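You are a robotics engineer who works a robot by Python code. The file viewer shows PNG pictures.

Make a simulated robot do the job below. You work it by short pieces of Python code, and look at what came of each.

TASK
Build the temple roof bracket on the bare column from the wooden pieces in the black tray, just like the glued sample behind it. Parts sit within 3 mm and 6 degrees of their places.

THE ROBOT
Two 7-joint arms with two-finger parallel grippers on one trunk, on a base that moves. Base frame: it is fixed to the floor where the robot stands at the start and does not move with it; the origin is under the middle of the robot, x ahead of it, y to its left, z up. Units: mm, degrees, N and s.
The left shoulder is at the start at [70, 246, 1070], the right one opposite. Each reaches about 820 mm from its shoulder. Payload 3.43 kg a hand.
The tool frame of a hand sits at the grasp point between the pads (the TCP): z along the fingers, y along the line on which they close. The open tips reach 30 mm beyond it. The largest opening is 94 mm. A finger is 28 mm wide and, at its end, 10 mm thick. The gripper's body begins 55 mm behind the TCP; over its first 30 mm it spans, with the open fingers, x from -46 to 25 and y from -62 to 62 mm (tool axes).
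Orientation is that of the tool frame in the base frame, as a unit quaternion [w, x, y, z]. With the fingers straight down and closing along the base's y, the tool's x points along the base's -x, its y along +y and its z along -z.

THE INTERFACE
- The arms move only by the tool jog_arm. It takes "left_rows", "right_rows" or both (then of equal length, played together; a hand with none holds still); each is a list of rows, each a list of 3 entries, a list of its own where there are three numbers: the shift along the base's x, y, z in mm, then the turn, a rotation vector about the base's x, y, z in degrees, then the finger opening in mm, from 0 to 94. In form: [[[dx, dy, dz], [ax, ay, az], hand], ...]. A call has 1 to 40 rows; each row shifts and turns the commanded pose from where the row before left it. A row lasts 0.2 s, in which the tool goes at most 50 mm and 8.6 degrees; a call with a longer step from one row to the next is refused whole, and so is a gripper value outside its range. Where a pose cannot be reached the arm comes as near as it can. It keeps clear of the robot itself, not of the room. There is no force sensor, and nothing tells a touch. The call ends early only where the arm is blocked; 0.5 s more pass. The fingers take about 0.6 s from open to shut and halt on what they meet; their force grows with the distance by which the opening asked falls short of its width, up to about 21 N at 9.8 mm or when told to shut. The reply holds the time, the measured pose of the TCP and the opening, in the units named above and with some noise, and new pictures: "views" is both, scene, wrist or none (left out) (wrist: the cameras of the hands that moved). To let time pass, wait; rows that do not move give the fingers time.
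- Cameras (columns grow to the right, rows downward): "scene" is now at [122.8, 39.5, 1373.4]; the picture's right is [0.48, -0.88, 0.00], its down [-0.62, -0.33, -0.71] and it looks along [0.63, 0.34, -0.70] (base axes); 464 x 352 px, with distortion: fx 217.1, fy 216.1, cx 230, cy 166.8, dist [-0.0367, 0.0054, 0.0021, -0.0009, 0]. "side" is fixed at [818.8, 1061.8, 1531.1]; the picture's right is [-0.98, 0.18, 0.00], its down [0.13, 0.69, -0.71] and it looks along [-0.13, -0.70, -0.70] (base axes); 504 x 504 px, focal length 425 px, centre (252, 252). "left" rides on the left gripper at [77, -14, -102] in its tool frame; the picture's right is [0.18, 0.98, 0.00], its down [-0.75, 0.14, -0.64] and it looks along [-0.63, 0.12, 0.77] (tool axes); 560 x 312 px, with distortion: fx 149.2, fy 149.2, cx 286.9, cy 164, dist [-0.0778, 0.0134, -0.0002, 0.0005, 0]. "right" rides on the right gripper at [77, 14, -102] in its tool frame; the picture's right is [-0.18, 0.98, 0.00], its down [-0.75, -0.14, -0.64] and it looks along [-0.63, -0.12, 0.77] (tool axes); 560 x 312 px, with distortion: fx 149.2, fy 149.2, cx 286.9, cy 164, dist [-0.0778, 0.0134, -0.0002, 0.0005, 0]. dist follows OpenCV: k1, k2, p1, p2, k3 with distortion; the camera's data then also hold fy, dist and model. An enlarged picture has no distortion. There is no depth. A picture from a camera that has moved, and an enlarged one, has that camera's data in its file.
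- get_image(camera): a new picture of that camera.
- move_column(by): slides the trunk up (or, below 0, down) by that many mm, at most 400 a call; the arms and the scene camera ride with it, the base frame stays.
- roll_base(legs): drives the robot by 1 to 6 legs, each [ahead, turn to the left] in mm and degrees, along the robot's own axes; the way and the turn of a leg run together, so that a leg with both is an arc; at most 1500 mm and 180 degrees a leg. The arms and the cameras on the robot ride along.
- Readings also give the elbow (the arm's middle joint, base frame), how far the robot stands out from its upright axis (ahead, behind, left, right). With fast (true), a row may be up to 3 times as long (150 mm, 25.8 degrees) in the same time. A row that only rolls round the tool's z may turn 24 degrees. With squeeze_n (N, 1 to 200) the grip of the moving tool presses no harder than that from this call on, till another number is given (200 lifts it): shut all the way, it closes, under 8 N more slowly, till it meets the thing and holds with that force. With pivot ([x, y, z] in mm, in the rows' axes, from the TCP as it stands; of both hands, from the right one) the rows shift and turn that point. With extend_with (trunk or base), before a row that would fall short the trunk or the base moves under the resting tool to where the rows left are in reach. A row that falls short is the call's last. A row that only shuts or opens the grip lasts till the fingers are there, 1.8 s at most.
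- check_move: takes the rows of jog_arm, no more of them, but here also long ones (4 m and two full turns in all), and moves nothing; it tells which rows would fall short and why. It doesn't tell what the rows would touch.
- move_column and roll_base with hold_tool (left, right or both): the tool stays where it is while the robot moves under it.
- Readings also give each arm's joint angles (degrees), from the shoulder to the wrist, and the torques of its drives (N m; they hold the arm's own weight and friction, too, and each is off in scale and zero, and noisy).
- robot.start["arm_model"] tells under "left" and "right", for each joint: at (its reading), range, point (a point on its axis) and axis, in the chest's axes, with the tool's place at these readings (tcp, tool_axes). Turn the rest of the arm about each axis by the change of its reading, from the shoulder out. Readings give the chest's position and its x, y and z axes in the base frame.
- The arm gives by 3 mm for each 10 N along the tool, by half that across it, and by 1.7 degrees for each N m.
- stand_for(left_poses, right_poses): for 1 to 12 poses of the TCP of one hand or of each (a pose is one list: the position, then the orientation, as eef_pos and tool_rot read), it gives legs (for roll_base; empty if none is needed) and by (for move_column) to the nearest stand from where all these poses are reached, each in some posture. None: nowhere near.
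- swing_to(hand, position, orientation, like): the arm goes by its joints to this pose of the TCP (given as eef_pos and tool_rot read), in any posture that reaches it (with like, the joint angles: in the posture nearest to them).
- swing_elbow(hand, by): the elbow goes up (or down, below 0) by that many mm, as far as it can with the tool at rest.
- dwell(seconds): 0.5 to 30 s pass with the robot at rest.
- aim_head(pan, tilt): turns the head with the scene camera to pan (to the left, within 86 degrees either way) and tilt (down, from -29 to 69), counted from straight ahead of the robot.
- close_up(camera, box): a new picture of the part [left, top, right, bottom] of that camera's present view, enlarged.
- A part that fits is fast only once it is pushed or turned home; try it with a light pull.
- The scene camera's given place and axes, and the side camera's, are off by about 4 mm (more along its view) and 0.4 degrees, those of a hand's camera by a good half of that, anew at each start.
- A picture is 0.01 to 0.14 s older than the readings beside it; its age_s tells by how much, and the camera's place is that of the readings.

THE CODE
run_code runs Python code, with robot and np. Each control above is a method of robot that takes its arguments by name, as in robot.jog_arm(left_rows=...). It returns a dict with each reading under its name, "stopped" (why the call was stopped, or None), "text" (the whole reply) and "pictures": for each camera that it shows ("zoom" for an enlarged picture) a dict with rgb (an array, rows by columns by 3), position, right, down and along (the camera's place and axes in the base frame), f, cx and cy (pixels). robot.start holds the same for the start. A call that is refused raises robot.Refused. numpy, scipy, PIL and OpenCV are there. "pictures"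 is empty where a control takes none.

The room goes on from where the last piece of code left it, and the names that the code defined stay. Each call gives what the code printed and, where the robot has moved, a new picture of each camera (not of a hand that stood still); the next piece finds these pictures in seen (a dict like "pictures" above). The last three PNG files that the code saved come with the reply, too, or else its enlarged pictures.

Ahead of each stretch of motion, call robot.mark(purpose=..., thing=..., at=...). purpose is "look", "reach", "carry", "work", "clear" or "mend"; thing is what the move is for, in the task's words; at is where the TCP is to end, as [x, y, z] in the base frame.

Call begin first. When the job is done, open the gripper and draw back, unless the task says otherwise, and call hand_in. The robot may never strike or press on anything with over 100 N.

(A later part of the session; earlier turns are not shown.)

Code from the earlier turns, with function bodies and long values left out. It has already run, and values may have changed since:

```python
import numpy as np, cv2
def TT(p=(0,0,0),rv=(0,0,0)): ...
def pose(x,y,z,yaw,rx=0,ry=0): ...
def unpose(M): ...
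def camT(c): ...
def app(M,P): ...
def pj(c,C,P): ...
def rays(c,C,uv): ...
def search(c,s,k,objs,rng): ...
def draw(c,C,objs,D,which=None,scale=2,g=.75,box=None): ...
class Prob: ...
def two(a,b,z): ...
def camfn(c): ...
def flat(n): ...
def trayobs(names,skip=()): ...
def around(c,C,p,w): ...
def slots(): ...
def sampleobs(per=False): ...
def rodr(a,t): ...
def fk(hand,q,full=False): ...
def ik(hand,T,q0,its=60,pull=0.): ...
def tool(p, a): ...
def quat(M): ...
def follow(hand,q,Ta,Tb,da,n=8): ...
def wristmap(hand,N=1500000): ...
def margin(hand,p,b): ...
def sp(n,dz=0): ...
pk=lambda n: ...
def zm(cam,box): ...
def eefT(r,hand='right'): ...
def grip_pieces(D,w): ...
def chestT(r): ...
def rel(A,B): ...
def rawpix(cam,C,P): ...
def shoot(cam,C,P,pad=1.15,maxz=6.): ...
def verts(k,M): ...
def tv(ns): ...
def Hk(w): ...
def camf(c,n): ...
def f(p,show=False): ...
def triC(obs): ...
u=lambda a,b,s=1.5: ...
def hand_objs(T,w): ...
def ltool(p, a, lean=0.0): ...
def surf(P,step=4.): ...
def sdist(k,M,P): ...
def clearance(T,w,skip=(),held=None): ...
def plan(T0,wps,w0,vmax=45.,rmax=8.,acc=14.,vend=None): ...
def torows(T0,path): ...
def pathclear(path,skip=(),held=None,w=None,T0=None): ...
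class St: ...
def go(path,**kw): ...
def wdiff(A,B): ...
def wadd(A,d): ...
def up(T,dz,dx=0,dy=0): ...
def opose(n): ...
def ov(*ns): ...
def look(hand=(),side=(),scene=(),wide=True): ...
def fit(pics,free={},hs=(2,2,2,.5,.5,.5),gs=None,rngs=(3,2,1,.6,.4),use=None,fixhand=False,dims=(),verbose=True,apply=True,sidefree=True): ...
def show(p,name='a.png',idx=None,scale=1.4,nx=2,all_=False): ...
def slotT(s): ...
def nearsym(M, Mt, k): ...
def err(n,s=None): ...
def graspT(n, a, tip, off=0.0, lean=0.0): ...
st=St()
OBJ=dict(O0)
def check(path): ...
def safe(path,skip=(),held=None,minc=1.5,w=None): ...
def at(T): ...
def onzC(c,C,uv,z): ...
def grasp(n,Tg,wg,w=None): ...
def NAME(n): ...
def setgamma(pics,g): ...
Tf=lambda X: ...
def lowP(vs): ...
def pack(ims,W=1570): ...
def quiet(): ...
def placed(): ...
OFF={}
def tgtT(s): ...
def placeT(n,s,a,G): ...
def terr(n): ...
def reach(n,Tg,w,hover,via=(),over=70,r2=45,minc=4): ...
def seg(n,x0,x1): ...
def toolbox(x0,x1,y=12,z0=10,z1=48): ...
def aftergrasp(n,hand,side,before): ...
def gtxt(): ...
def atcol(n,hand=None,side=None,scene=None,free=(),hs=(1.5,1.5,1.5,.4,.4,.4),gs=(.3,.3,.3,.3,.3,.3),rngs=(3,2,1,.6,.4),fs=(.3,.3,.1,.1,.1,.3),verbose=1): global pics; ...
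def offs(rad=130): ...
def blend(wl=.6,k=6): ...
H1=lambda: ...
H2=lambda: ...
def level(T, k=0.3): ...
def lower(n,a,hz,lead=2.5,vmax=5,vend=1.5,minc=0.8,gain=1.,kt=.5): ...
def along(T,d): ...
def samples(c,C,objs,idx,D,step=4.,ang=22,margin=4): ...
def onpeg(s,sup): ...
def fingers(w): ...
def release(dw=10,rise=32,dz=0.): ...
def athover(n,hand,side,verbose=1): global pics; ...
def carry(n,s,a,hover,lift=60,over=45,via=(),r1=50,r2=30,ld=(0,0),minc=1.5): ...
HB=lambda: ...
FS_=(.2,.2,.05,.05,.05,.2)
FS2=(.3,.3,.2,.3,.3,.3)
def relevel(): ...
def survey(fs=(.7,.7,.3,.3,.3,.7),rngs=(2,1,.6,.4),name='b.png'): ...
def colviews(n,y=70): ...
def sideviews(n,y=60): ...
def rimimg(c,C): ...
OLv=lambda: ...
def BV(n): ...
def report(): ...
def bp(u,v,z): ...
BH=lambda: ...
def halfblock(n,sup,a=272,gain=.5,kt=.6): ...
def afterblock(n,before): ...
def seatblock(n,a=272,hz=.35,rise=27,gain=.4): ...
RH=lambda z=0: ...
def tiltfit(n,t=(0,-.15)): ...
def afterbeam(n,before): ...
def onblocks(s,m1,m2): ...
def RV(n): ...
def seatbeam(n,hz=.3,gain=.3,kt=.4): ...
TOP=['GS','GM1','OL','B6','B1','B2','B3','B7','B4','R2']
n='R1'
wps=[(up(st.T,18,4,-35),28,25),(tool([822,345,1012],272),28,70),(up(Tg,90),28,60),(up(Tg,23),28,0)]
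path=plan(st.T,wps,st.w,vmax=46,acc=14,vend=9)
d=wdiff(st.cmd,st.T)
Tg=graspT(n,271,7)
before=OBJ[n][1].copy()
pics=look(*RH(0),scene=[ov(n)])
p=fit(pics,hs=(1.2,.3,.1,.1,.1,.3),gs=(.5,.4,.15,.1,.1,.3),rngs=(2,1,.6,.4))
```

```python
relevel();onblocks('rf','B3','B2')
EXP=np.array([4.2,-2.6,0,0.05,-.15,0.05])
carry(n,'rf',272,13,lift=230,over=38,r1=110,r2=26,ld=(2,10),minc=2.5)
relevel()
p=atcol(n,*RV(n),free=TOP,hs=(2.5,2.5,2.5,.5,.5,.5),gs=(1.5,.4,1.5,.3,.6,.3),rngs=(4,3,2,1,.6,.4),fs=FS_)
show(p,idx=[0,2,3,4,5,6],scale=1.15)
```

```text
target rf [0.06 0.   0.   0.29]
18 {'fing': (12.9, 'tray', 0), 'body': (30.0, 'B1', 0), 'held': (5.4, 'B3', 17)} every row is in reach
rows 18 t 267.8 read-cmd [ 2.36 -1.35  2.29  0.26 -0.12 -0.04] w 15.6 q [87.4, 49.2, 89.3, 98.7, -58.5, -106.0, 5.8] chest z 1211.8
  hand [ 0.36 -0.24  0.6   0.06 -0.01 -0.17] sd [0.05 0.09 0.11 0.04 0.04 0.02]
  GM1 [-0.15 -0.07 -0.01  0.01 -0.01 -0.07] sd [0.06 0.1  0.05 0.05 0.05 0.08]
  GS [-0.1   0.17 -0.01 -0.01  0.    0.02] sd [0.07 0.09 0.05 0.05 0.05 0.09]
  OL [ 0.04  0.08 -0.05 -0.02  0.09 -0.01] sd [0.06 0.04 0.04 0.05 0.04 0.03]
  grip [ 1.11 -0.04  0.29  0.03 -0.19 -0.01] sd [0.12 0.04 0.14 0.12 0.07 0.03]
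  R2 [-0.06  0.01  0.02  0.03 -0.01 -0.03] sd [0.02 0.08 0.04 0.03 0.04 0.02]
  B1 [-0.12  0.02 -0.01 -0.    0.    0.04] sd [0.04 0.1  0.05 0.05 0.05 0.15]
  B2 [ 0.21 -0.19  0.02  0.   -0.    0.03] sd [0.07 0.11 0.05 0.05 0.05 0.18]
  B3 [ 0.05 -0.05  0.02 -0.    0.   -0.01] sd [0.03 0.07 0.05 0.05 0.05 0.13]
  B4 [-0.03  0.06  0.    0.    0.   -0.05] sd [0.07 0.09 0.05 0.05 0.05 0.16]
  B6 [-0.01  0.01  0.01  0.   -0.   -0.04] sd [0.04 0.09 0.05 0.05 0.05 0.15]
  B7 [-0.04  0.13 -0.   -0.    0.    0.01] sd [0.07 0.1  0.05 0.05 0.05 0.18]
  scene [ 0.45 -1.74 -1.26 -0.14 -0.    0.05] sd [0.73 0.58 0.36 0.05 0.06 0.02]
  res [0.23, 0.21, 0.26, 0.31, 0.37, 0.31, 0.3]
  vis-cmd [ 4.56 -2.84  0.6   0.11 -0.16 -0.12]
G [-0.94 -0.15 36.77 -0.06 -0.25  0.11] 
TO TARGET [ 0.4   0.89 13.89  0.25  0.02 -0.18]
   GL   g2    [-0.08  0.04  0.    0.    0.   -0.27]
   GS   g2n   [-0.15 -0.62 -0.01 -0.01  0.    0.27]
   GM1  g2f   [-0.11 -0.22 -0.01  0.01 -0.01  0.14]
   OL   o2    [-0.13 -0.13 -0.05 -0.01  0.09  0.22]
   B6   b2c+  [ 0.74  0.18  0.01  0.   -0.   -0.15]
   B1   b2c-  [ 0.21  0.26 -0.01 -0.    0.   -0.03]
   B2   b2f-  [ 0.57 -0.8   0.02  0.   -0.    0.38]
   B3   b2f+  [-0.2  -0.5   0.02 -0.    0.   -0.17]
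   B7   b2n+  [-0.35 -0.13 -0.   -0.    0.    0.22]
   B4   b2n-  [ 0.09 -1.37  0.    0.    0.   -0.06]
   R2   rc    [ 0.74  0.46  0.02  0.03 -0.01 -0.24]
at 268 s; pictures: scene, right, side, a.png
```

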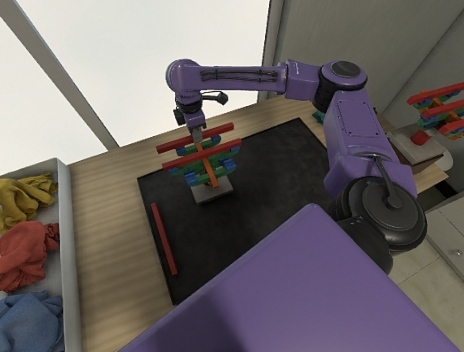

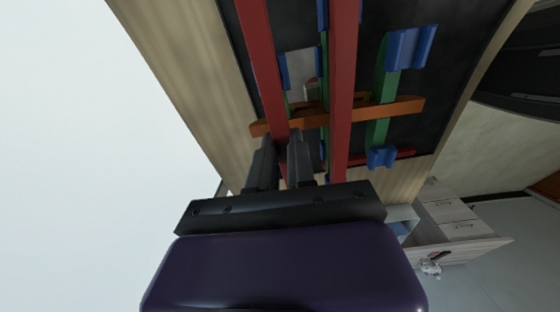

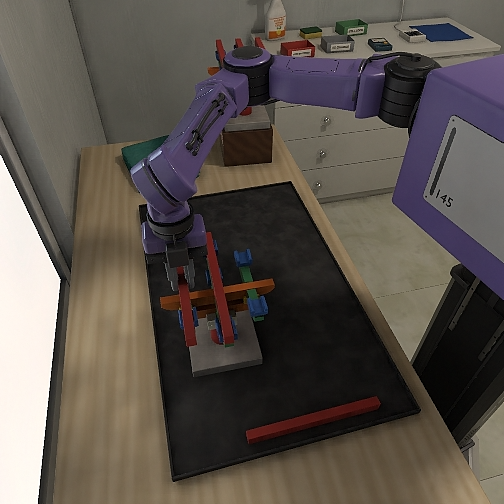

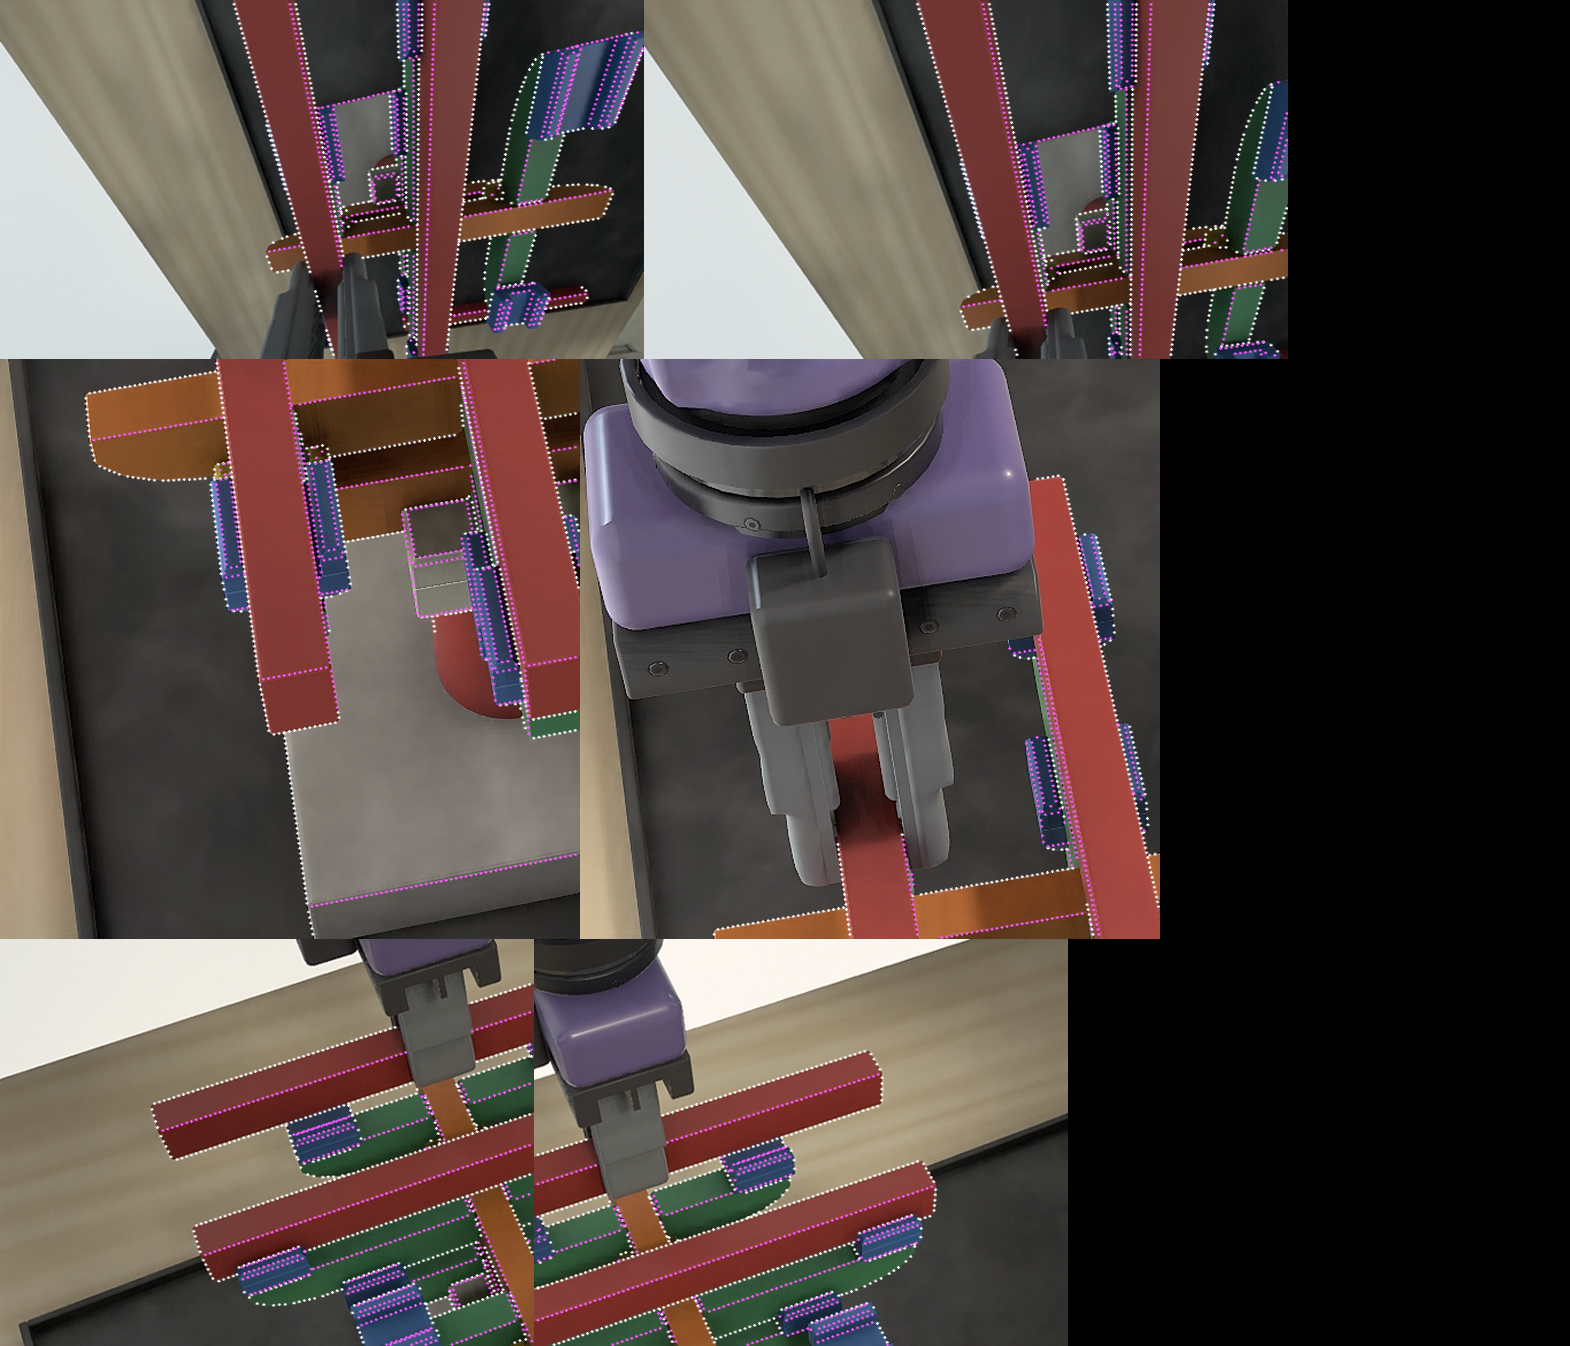

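```python
relevel();onblocks('rf','B3','B2');print(terr(n))
lower(n,272,4,lead=4,gain=.65,kt=.6)
p=atcol(n,*RV(n),free=TOP,hs=(1,1,1,.3,.3,.3),gs=(.15,)*6,rngs=(2,1,.6,.4),fs=FS2,verbose=0)
show(p,idx=[0,3,5,6],scale=1.15)
```

```text
target rf [0.18 0.   0.   0.37]
[ 0.28  0.89 13.89  0.25  0.02 -0.26]
{'fing': (24.7, 'GM1', 4), 'body': (30.0, 'B1', 0), 'held': (0.2, 'B3', 4)}
rows 5 t 269.2 read-cmd [ 1.43 -1.56  3.09  0.26 -0.1  -0.21] w 15.6 q [86.5, 49.2, 88.8, 98.5, -59.9, -104.6, 4.9] chest z 1211.8
G [-0.95 -0.15 36.86 -0.19 -0.25  0.08] 
TO TARGET [ 0.73 -0.23  3.56  0.22  0.14 -0.2 ]
   GL   g2    [-0.08  0.04  0.    0.    0.   -0.27]
   GS   g2n   [-0.13 -0.68  0.   -0.14  0.15  0.31]
   GM1  g2f   [-0.08 -0.23 -0.02  0.01 -0.09  0.06]
   OL   o2    [-0.09 -0.26 -0.13 -0.12  0.16  0.21]
   B6   b2c+  [ 0.77  0.26  0.15 -0.01 -0.07 -0.2 ]
   B1   b2c-  [ 0.18  0.18 -0.08 -0.02  0.05 -0.04]
   B2   b2f-  [ 0.71 -0.84  0.04  0.08 -0.08  0.29]
   B3   b2f+  [ 0.26 -0.38  0.2  -0.01  0.13  0.08]
   B7   b2n+  [-0.3  -0.12  0.02  0.02  0.11  0.23]
   B4   b2n-  [ 0.08 -1.3  -0.05  0.12  0.1  -0.05]
   R2   rc    [ 0.73  0.49  0.02  0.11 -0.01 -0.24]
at 269 s; pictures: scene, right, side, a.png
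```

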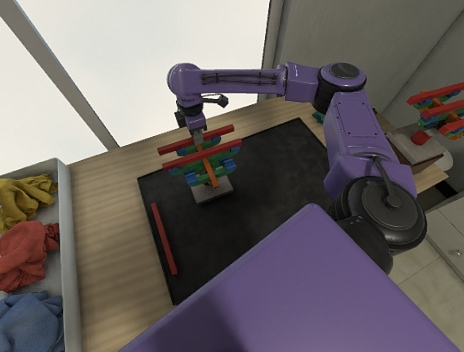

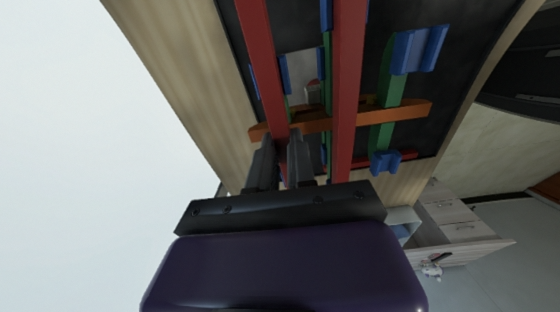

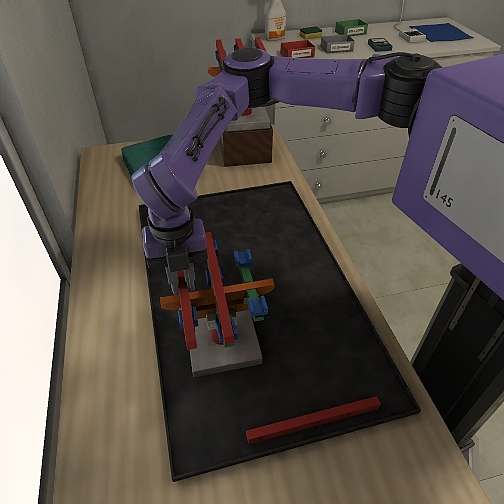

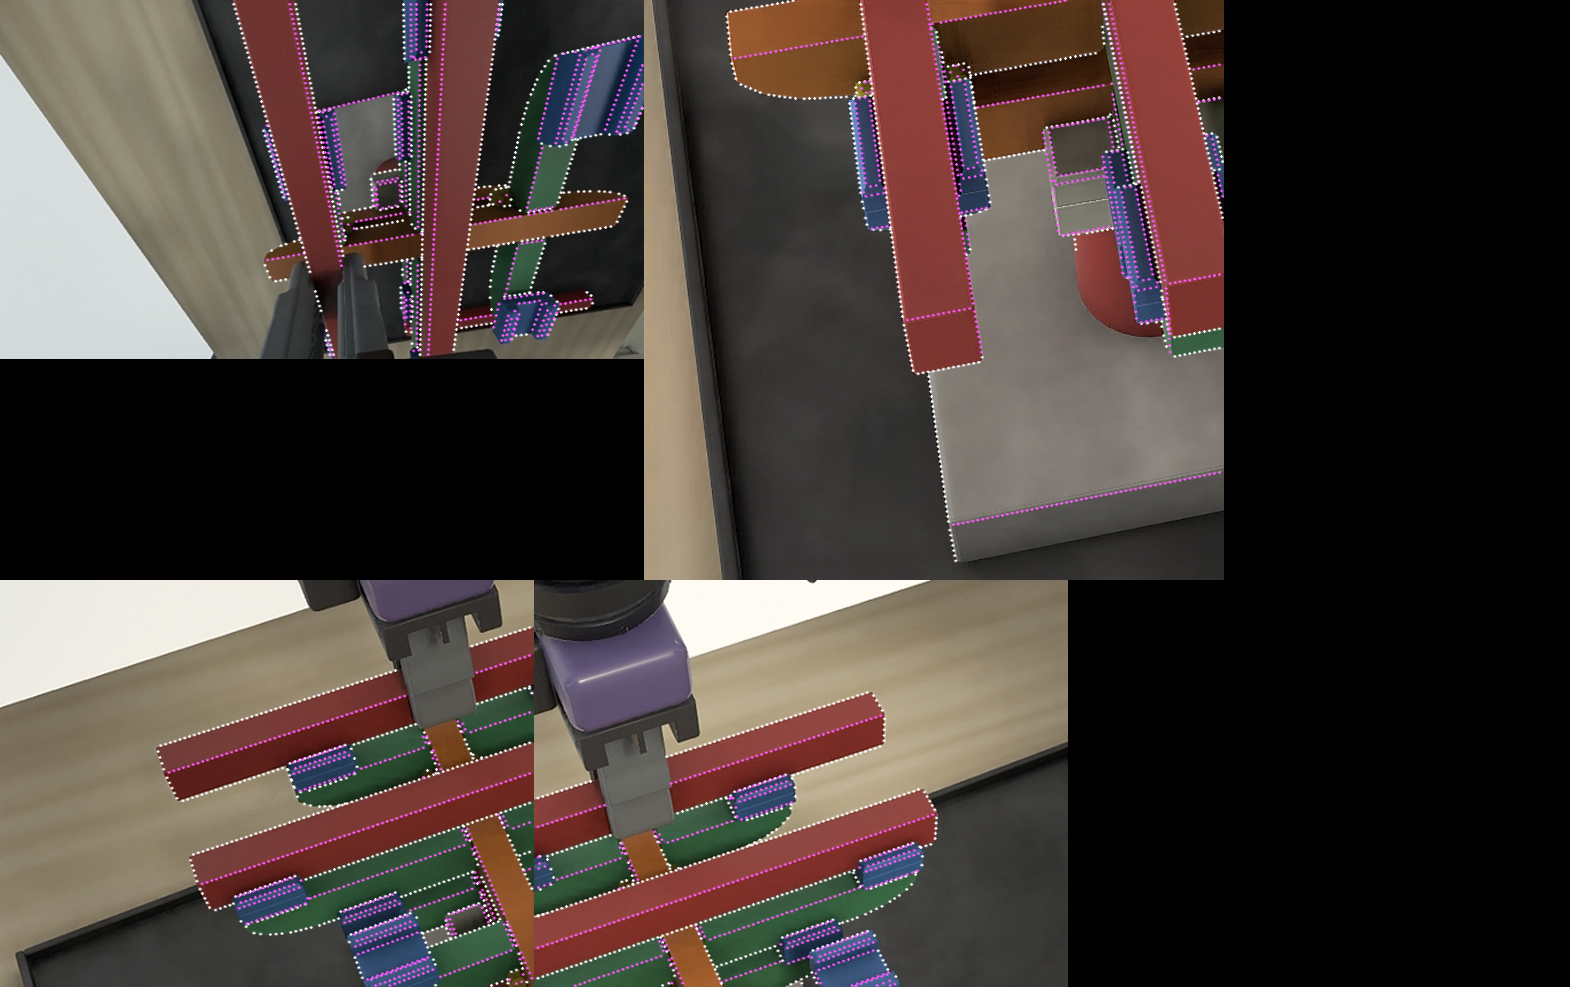

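```python
OFF['rf']=(.25,0,0,.2)
p=seatbeam(n,gain=.6,kt=.6)
show(p,idx=[0,3,5,6],scale=1.15)
```

```text
{'fing': (21.1, 'GM1', 2), 'body': (30.0, 'B1', 0), 'held': (0.2, 'B2', 2)}
rows 3 t 270.3 read-cmd [ 1.89 -3.57  1.74  0.55 -0.01 -0.23] w 15.6 q [86.2, 49.4, 88.6, 98.7, -60.4, -104.0, 4.8] chest z 1211.8
G [-0.96 -0.18 36.9  -0.16 -0.29  0.07] 
TO TARGET [-0.31 -0.6   0.15  0.27  0.12 -0.05]
   GL   g2    [-0.08  0.04  0.    0.    0.   -0.27]
   GS   g2n   [-0.16 -0.68 -0.01 -0.2   0.12  0.34]
   GM1  g2f   [ 0.01 -0.27 -0.01  0.08  0.04  0.22]
   OL   o2    [-0.11 -0.26 -0.08 -0.17  0.15  0.2 ]
   B6   b2c+  [ 0.77  0.24  0.12  0.02 -0.09 -0.2 ]
   B1   b2c-  [ 0.17  0.18 -0.03  0.03  0.06 -0.  ]
   B2   b2f-  [ 0.62 -0.98  0.22  0.08 -0.25  0.27]
   B3   b2f+  [ 0.32 -0.37  0.18  0.06  0.01  0.15]
   B7   b2n+  [-0.36 -0.11  0.    0.02  0.11  0.23]
   B4   b2n-  [ 0.08 -1.26 -0.07  0.08  0.07 -0.05]
   R2   rc    [ 0.74  0.51  0.04  0.1  -0.03 -0.24]
{'fing': (4.8, 'R1', 0), 'body': (30.0, 'B1', 0)}
rows 5 t 272.0 read-cmd [ 2.59 -1.77  4.44  0.39 -0.01  0.34] w 26.6 q [88.5, 49.5, 89.9, 98.9, -56.6, -107.9, 6.2] chest z 1212.1
   GL   g2    [-0.08  0.04  0.    0.    0.   -0.27]
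   GS   g2n   [-0.03 -0.72  0.15 -0.13  0.13  0.3 ]
   GM1  g2f   [-0.05 -0.14 -0.14  0.03  0.    0.13]
   OL   o2    [-0.06 -0.24 -0.18 -0.18  0.25  0.23]
   B6   b2c+  [ 0.81  0.35  0.28 -0.01 -0.07 -0.19]
   B1   b2c-  [ 0.2   0.18 -0.08 -0.    0.08  0.01]
   B2   b2f-  [ 0.83 -0.61 -0.12 -0.01 -0.12  0.24]
   B3   b2f+  [ 0.41 -0.19  0.14  0.1  -0.04  0.23]
   B7   b2n+  [-0.19 -0.08  0.14  0.04  0.12  0.26]
   B4   b2n-  [ 0.12 -1.33 -0.08  0.09  0.09 -0.15]
   R2   rc    [ 0.78  0.53  0.07  0.1  -0.05 -0.24]
   R1   rf    [ 0.41 -0.27 -0.19  0.11  0.02  0.2 ]
at 272 s; pictures: scene, right, side, a.png
```

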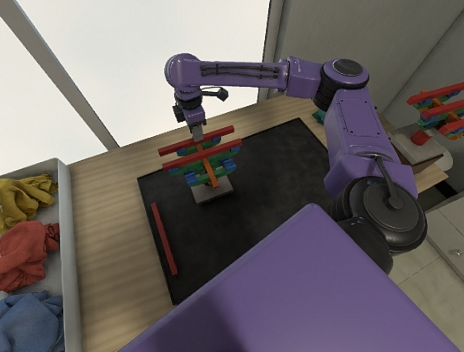

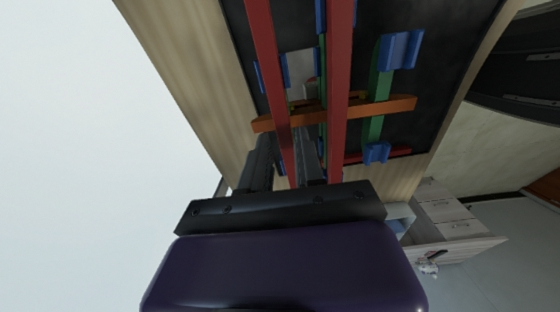

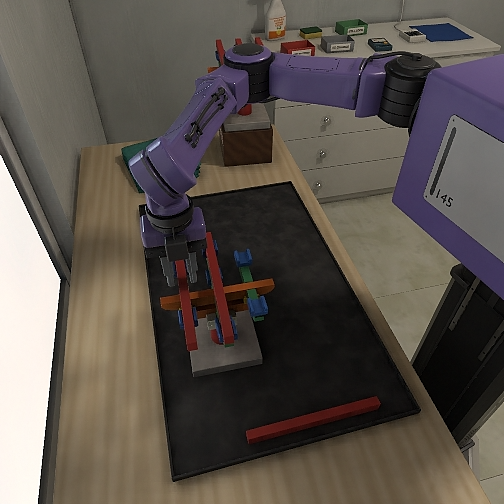

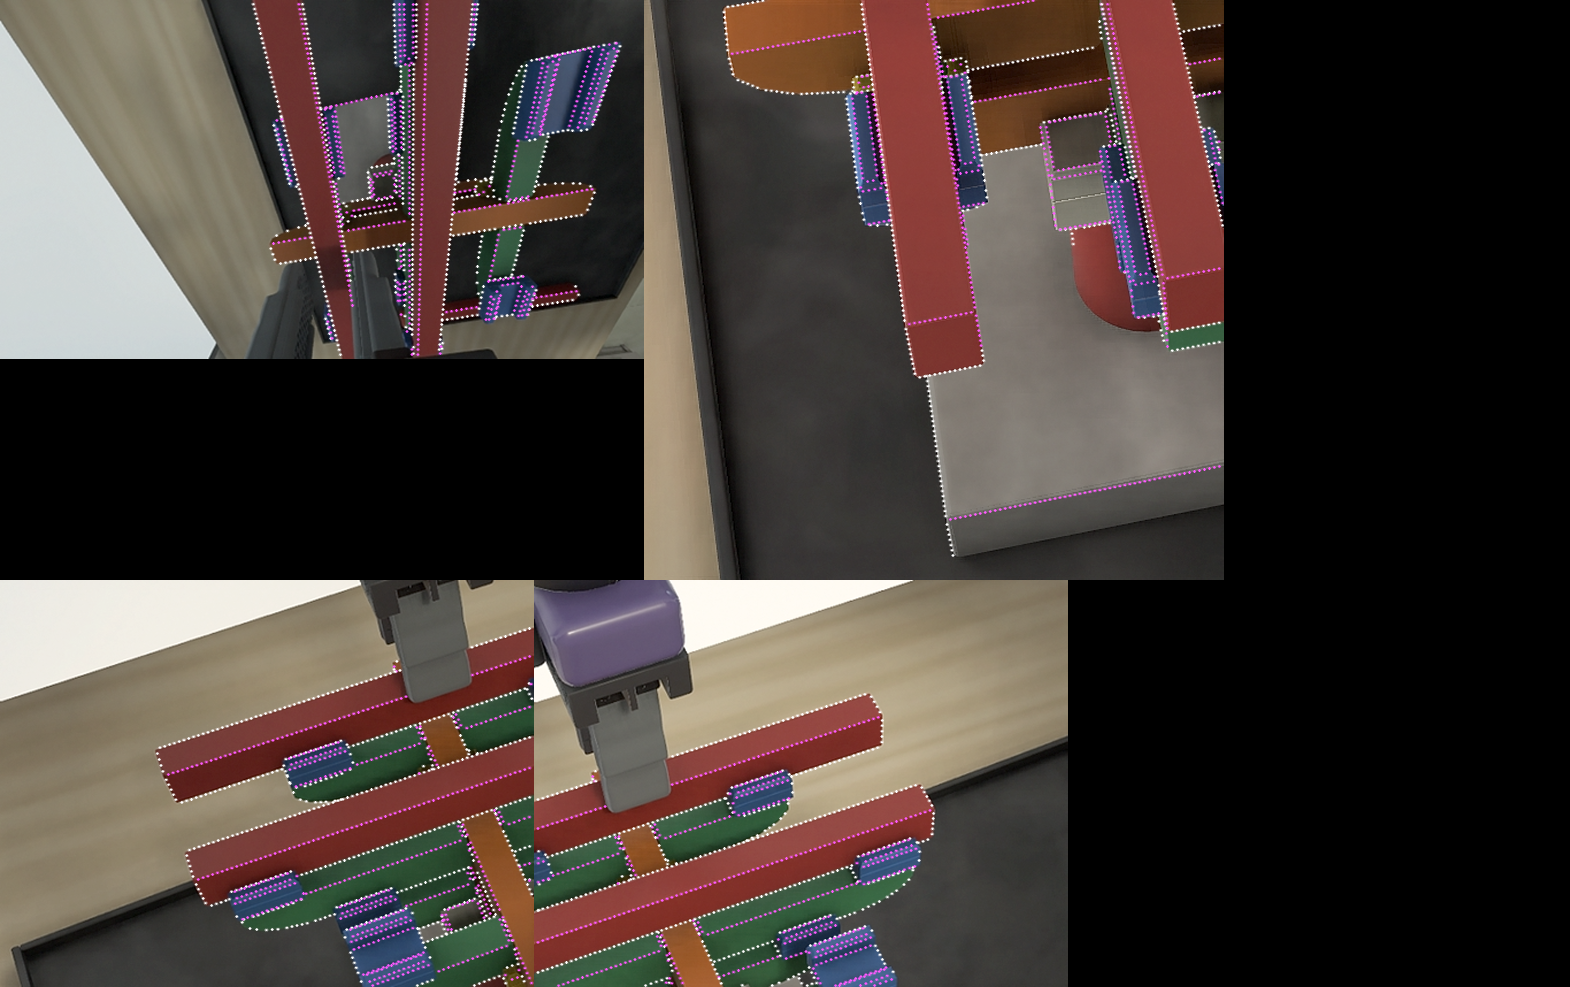

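```python
relevel();TOP=['GS','OL','B6','B1','B2','B3','B7','B4','R2','R1']
n='R3'
P=ov(n)
pc=look(side=[np.r_[P,P+[0,35,0]]],scene=[np.r_[P,P+[0,35,0]]],wide=False)
p=fit(pc,free={n:(2,2,.02,.02,.02,2)},fixhand=True,rngs=(4,2,1,.6),apply=False)
OBJ[n]=('R',p.O[n]);print(unpose(OBJ[n][1]))
show(p,scale=1.7)
Tg=graspT(n,184,12)
wps=[(up(st.T,20,-15,18),26,20),(tool([680,725,1015],212),26,70),(up(Tg,110),26,50),(up(Tg,19),26,0)]
path=plan(st.T,wps,st.w,vmax=46,acc=14,vend=9)
print(len(path),check(path+[(Tg,26)]))
for M,w in path: print(at(M),round(np.degrees(np.arctan2(M[1,0],M[0,0]))%360),clearance(M,w))
```

```text
R3 [ 0.12  0.03 -0.   -0.   -0.   -0.02] sd [0.17 0.05 0.02 0.02 0.02 0.04]
  scene [ 0.08 -0.22 -0.5   0.    0.01  0.04] sd [0.99 1.07 1.17 0.07 0.07 0.07]
  res [0.09, 0.06]
[ 647.547  752.957  763.343 -175.664    0.       0.001]
18 every row is in reach
[844.3, 557.3, 1012.3] 273 {'fing': (17.0, 'R1'), 'body': (30.0, 'B1')}
[832.2, 571.2, 1023.6] 273 {'fing': (28.3, 'R2'), 'body': (30.0, 'B1')}
[820.9, 583.1, 1026.1] 268 {'fing': (30.0, 'B1'), 'body': (30.0, 'B1')}
[801.3, 602.8, 1024.6] 260 {'fing': (29.4, 'R2'), 'body': (30.0, 'B1')}
[781.2, 623.0, 1023.0] 252 {'fing': (27.8, 'R2'), 'body': (30.0, 'B1')}
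[761.1, 643.3, 1021.4] 244 {'fing': (26.2, 'R2'), 'body': (30.0, 'B1')}
[741.0, 663.6, 1019.8] 236 {'fing': (24.7, 'R2'), 'body': (30.0, 'B1')}
[721.3, 683.4, 1017.9] 228 {'fing': (29.1, 'R2'), 'body': (30.0, 'B1')}
[705.1, 699.5, 1013.5] 220 {'fing': (30.0, 'B1'), 'body': (30.0, 'B1')}
[692.2, 712.2, 1006.5] 212 {'fing': (30.0, 'B1'), 'body': (30.0, 'B1')}
[673.0, 730.6, 985.7] 204 {'fing': (30.0, 'B1'), 'body': (30.0, 'B1')}
[661.6, 740.8, 958.5] 196 {'fing': (30.0, 'B1'), 'body': (30.0, 'B1')}
[654.2, 747.2, 930.3] 188 {'fing': (30.0, 'B1'), 'body': (30.0, 'B1')}
[649.3, 751.5, 898.6] 184 {'fing': (30.0, 'B1'), 'body': (30.0, 'B1')}
[647.6, 753.0, 866.8] 184 {'fing': (30.0, 'B1'), 'body': (30.0, 'B1')}
[647.5, 753.0, 843.7] 184 {'fing': (28.5, 'R3'), 'body': (30.0, 'B1')}
[647.5, 753.0, 829.6] 184 {'fing': (14.4, 'R3'), 'body': (30.0, 'B1')}
[647.5, 753.0, 824.3] 184 {'fing': (9.1, 'R3'), 'body': (30.0, 'B1')}
at 272 s; pictures: scene, side, a.png
```

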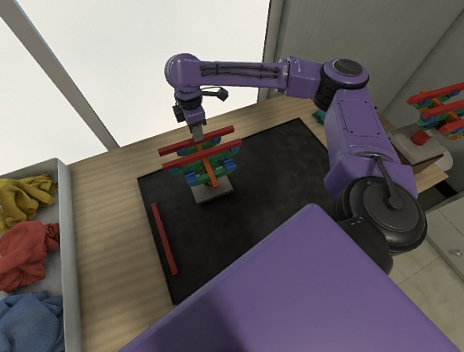

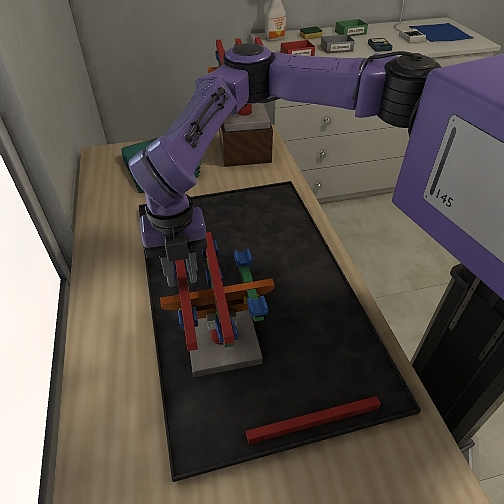

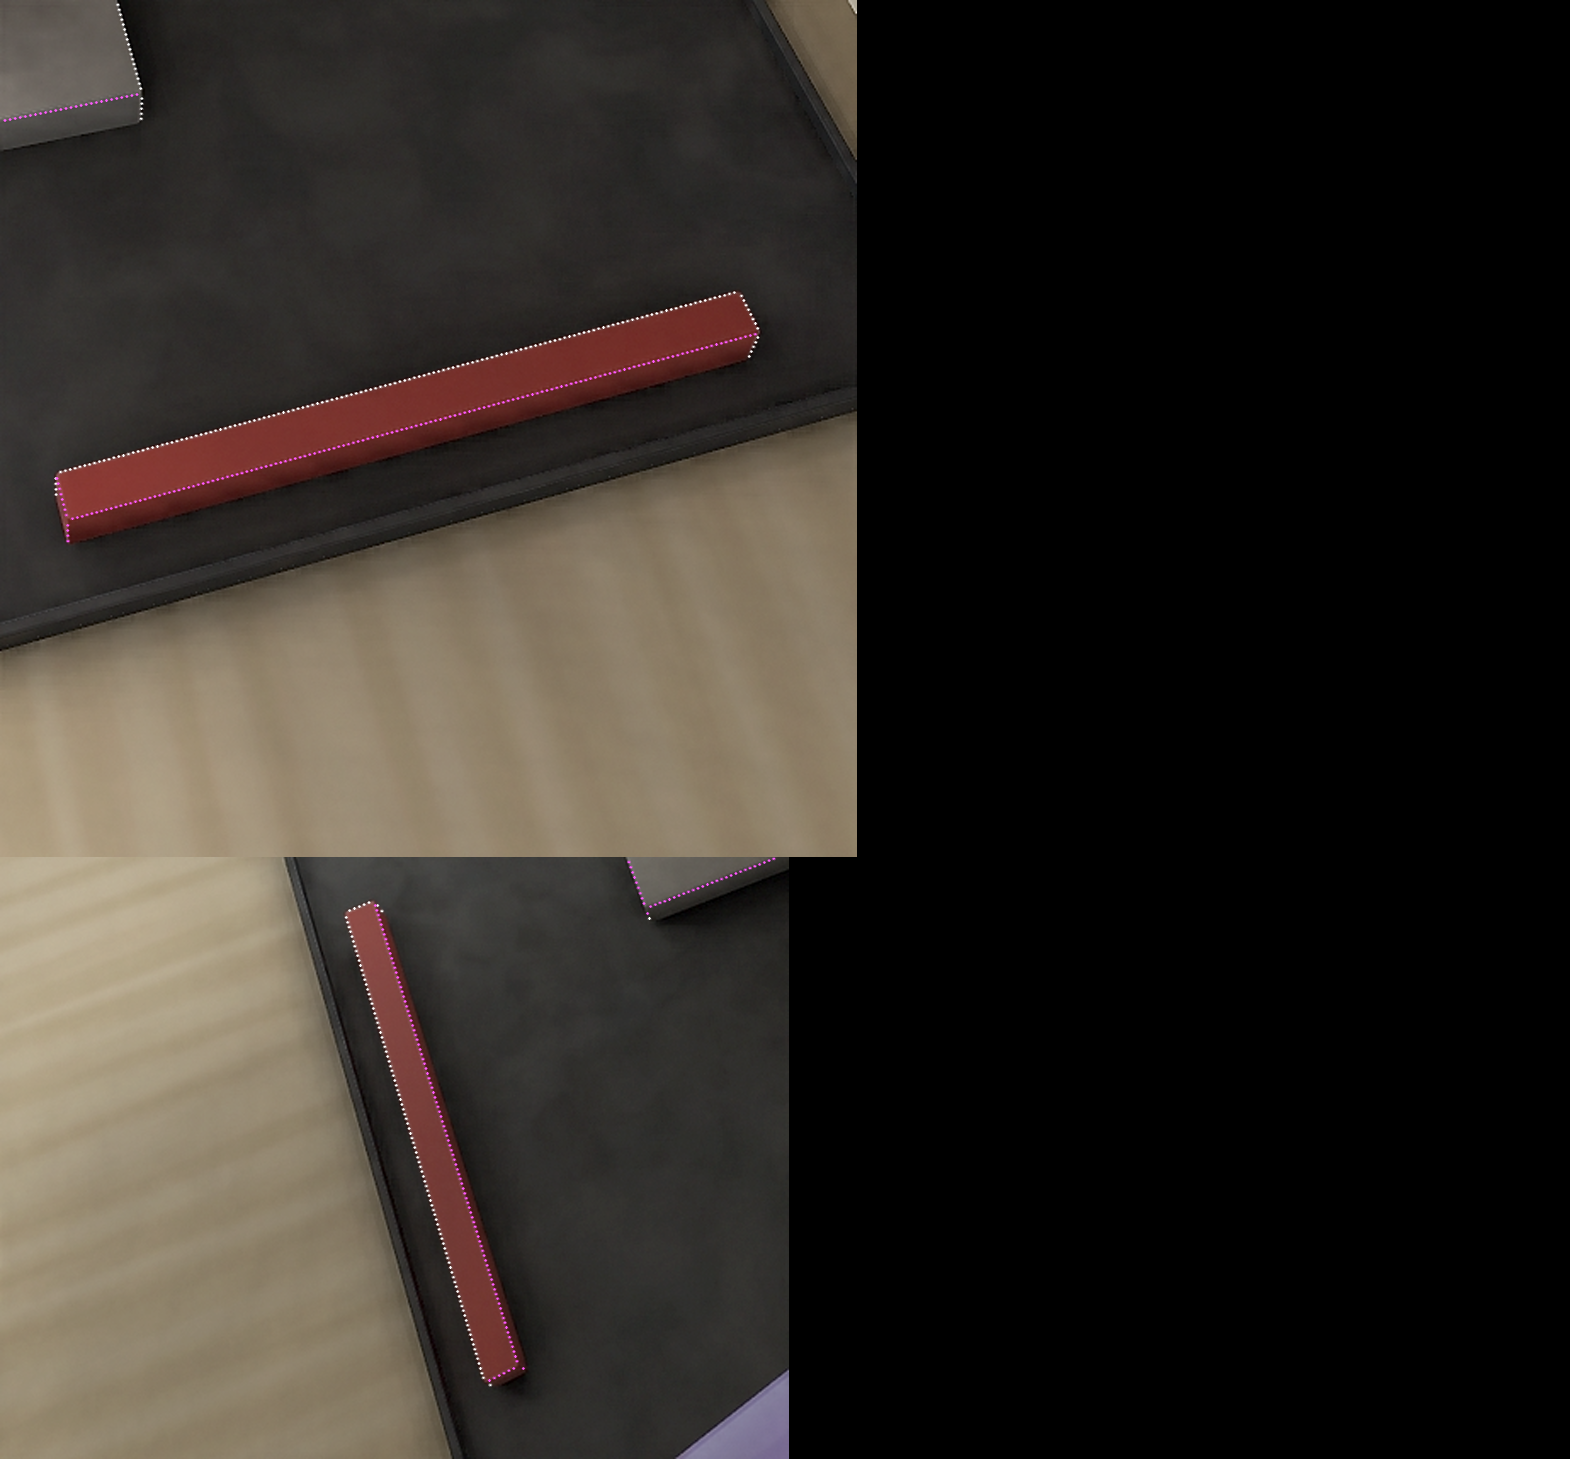

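```python
Tg=graspT(n,184,10)
wps=[(up(st.T,22,-15,18),26,20),(tool([678,727,1018],212),26,70),(up(Tg,110),26,50),(up(Tg,21),26,0)]
path=plan(st.T,wps,st.w,vmax=46,acc=14,vend=9)
safe(path,minc=5)
robot.mark(purpose='reach',thing=NAME(n),at=at(Tg))
r=go(path);print({k:v for k,v in r.items() if 'elbow' in k})
pics=look(*RH(23))
d=wdiff(st.cmd,st.T);d[:5]=(4.3,-2.3,-.4,0,-.1);st.T=wadd(st.cmd,d)
p=fit(pics,hs=(1.5,2,.3,.1,.1,.3),free={n:(.3,.3,.02,.02,.02,.3)},rngs=(4,3,2,1,.6,.4),verbose=2)
print(unpose(OBJ[n][1]))
show(p,scale=1.2)
```

```text
18 {'fing': (9.1, 'R3', 17), 'body': (30.0, 'B1', 0)} every row is in reach
rows 18 t 276.0 read-cmd [ 3.69 -0.61  4.05 -0.2  -0.05  0.34] w 26.6 q [84.8, 8.3, 62.7, 96.3, -78.1, -74.1, 122.4] chest z 1212.5
{'left_elbow': [376.4, 868.9, 1489.6], 'right_elbow': [701.8, 463.4, 1172.0]}
  hand [ 0.36  0.02  0.2  -0.01  0.02  0.11] sd [1.03 0.13 0.27 0.1  0.1  0.05]
  R3 [-0.03 -0.01 -0.    0.   -0.    0.02] sd [0.14 0.06 0.02 0.02 0.02 0.04]
  v 0 right R3:131/0.07
  v 1 right R3:111/0.12 P:31/0.88
  v 2 right R3:153/0.13
  v 3 side R3:172/0.11 P:34/0.23
  vis-cmd [ 4.66 -2.28 -0.2  -0.01 -0.08  0.31]
[ 647.518  752.952  763.342 -175.642   -0.       0.002]
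at 276 s; pictures: scene, right, side, a.png
```

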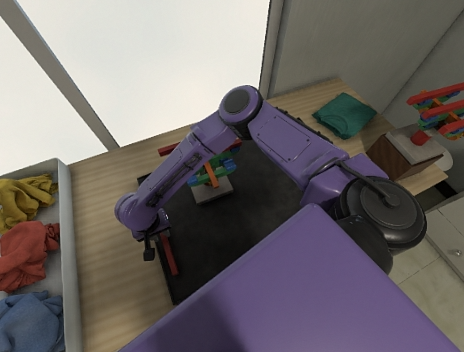

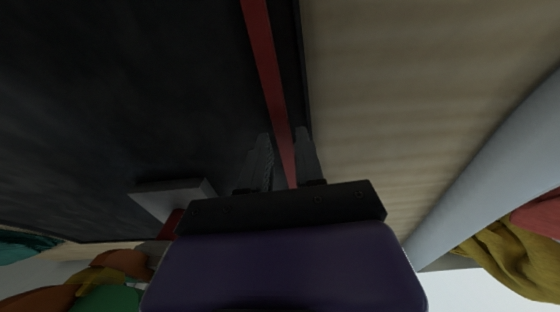

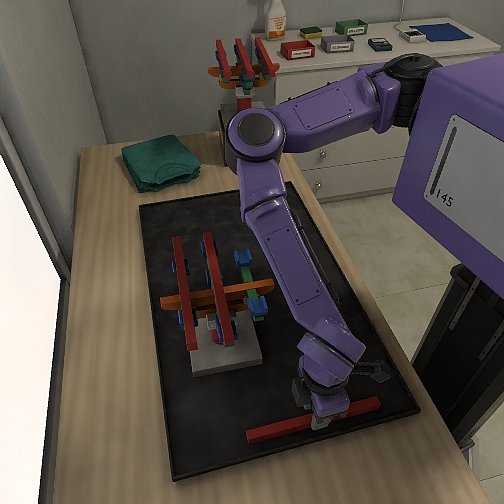

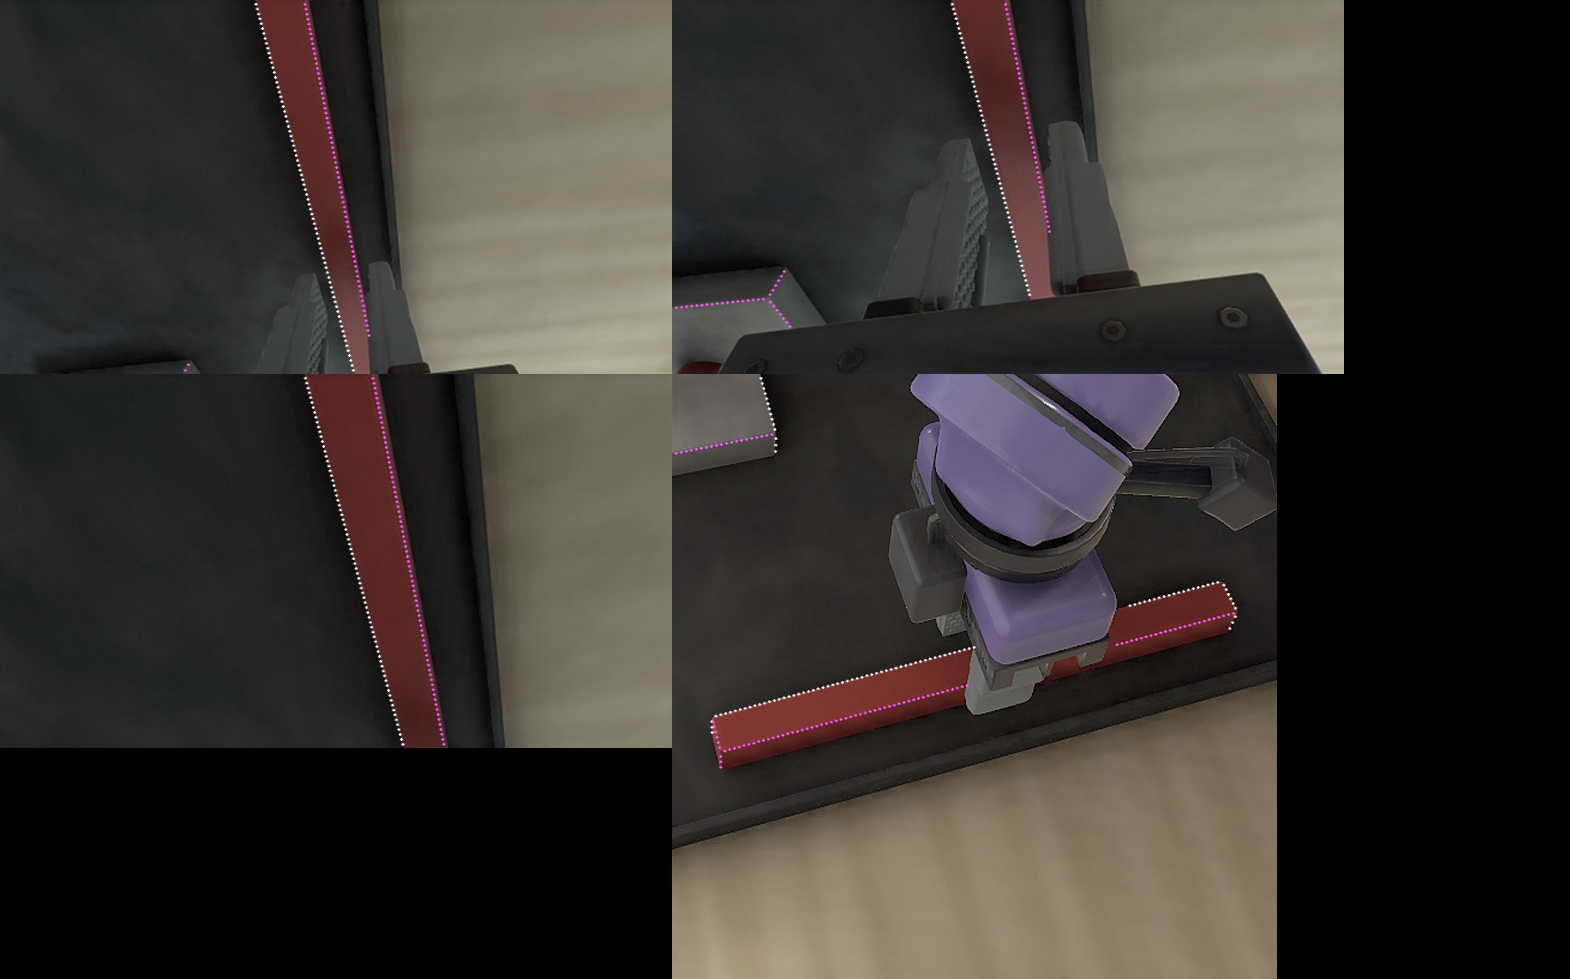

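```python
Tg=graspT(n,184,9.5);before=OBJ[n][1].copy()
grasp(n,Tg,9)
assert 13.5<st.wr<17
pics=look(*RH(0))
p=fit(pics,hs=(.7,1.2,.2,.1,.1,.3),gs=(.7,.4,.2,.1,.1,.3),rngs=(2,1,.6,.4));print('G',gtxt(),'moved',wdiff(before,opose(n)).round(2))
show(p,idx=[1,3],scale=1.2)
relevel();onblocks('rn','B7','B4')
Tp=placeT(n,'rn',272,st.G);print(at(Tp))
mid=tool([655,735,1040],228)
wps=[(up(st.T,95),st.w,45),(mid,st.w,85),(up(Tp,45,-3,0),st.w,28),(up(Tp,13),st.w,0)]
path=plan(st.T,wps,st.w,vmax=42,acc=11,vend=7)
print(len(path),check(path))
for M,w in path: print(at(M),round(np.degrees(np.arctan2(M[1,0],M[0,0]))%360),clearance(M,16,held=(n,st.G)))
```

```text
4 {'fing': (4.4, 'R3', 0), 'body': (30.0, 'B1', 0)} every row is in reach
rows 5 t 277.7 read-cmd [ 1.35 -1.03  2.06 -0.24 -0.2  -0.15] w 15.7 q [82.3, 7.6, 61.6, 94.3, -80.9, -72.9, 122.8] chest z 1212.4
  hand [-0.01 -0.43 -0.03  0.01 -0.03 -0.38] sd [0.49 0.13 0.19 0.1  0.09 0.07]
  grip [-0.08  0.12 -0.11 -0.01  0.05  0.24] sd [0.49 0.08 0.18 0.1  0.09 0.05]
  res [0.11, 0.24, 0.11, 0.14]
  vis-cmd [ 4.65 -2.71 -0.22 -0.01 -0.1  -0.08]
G [-0.08 -0.12 39.61 -0.01 -0.05 -0.24] moved [ 0.09 -0.54 -0.13  0.03 -0.07 -0.15]
target rn [-0.03  0.    0.    0.15]
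[727.8, 549.6, 982.9]
19 every row is in reach
[647.5, 752.5, 809.1] 184 {'fing': (15.7, 'tray'), 'body': (30.0, 'B1'), 'held': (6.0, 'tray')}
[647.5, 752.5, 826.3] 184 {'fing': (30.0, 'B1'), 'body': (30.0, 'B1'), 'held': (23.2, 'tray')}
[647.5, 752.5, 854.5] 184 {'fing': (30.0, 'B1'), 'body': (30.0, 'B1'), 'held': (30.0, 'B1')}
[648.0, 751.4, 893.2] 184 {'fing': (30.0, 'B1'), 'body': (30.0, 'B1'), 'held': (30.0, 'B1')}
[648.8, 749.5, 919.5] 190 {'fing': (30.0, 'B1'), 'body': (30.0, 'B1'), 'held': (30.0, 'B1')}
[649.9, 746.8, 943.9] 198 {'fing': (30.0, 'B1'), 'body': (30.0, 'B1'), 'held': (30.0, 'B1')}
[651.3, 743.7, 969.6] 206 {'fing': (30.0, 'B1'), 'body': (30.0, 'B1'), 'held': (30.0, 'B1')}
[653.6, 737.9, 993.1] 214 {'fing': (30.0, 'B1'), 'body': (30.0, 'B1'), 'held': (30.0, 'B1')}
[657.8, 727.0, 1011.8] 222 {'fing': (30.0, 'B1'), 'body': (30.0, 'B1'), 'held': (30.0, 'B1')}
[664.1, 710.5, 1025.3] 230 {'fing': (30.0, 'B1'), 'body': (30.0, 'B1'), 'held': (30.0, 'B1')}
[672.7, 687.8, 1033.3] 238 {'fing': (30.0, 'B1'), 'body': (30.0, 'B1'), 'held': (30.0, 'B1')}
[683.9, 658.4, 1035.0] 246 {'fing': (30.0, 'B1'), 'body': (30.0, 'B1'), 'held': (30.0, 'B1')}
[696.5, 624.7, 1032.8] 254 {'fing': (30.0, 'B1'), 'body': (30.0, 'B1'), 'held': (30.0, 'B1')}
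[708.3, 593.3, 1030.8] 262 {'fing': (30.0, 'B1'), 'body': (30.0, 'B1'), 'held': (30.0, 'B1')}
[717.2, 569.9, 1028.9] 268 {'fing': (30.0, 'B1'), 'body': (30.0, 'B1'), 'held': (30.0, 'B1')}
[721.1, 560.3, 1025.0] 272 {'fing': (30.0, 'B1'), 'body': (30.0, 'B1'), 'held': (30.0, 'B1')}
[726.0, 550.8, 1010.9] 272 {'fing': (30.0, 'B1'), 'body': (30.0, 'B1'), 'held': (20.0, 'B4')}
[727.4, 549.6, 1000.1] 272 {'fing': (30.0, 'B1'), 'body': (30.0, 'B1'), 'held': (9.1, 'B4')}
[727.8, 549.6, 995.9] 272 {'fing': (30.0, 'R2'), 'body': (30.0, 'B1'), 'held': (5.7, 'B4')}
at 278 s; pictures: scene, right, side, a.png
```

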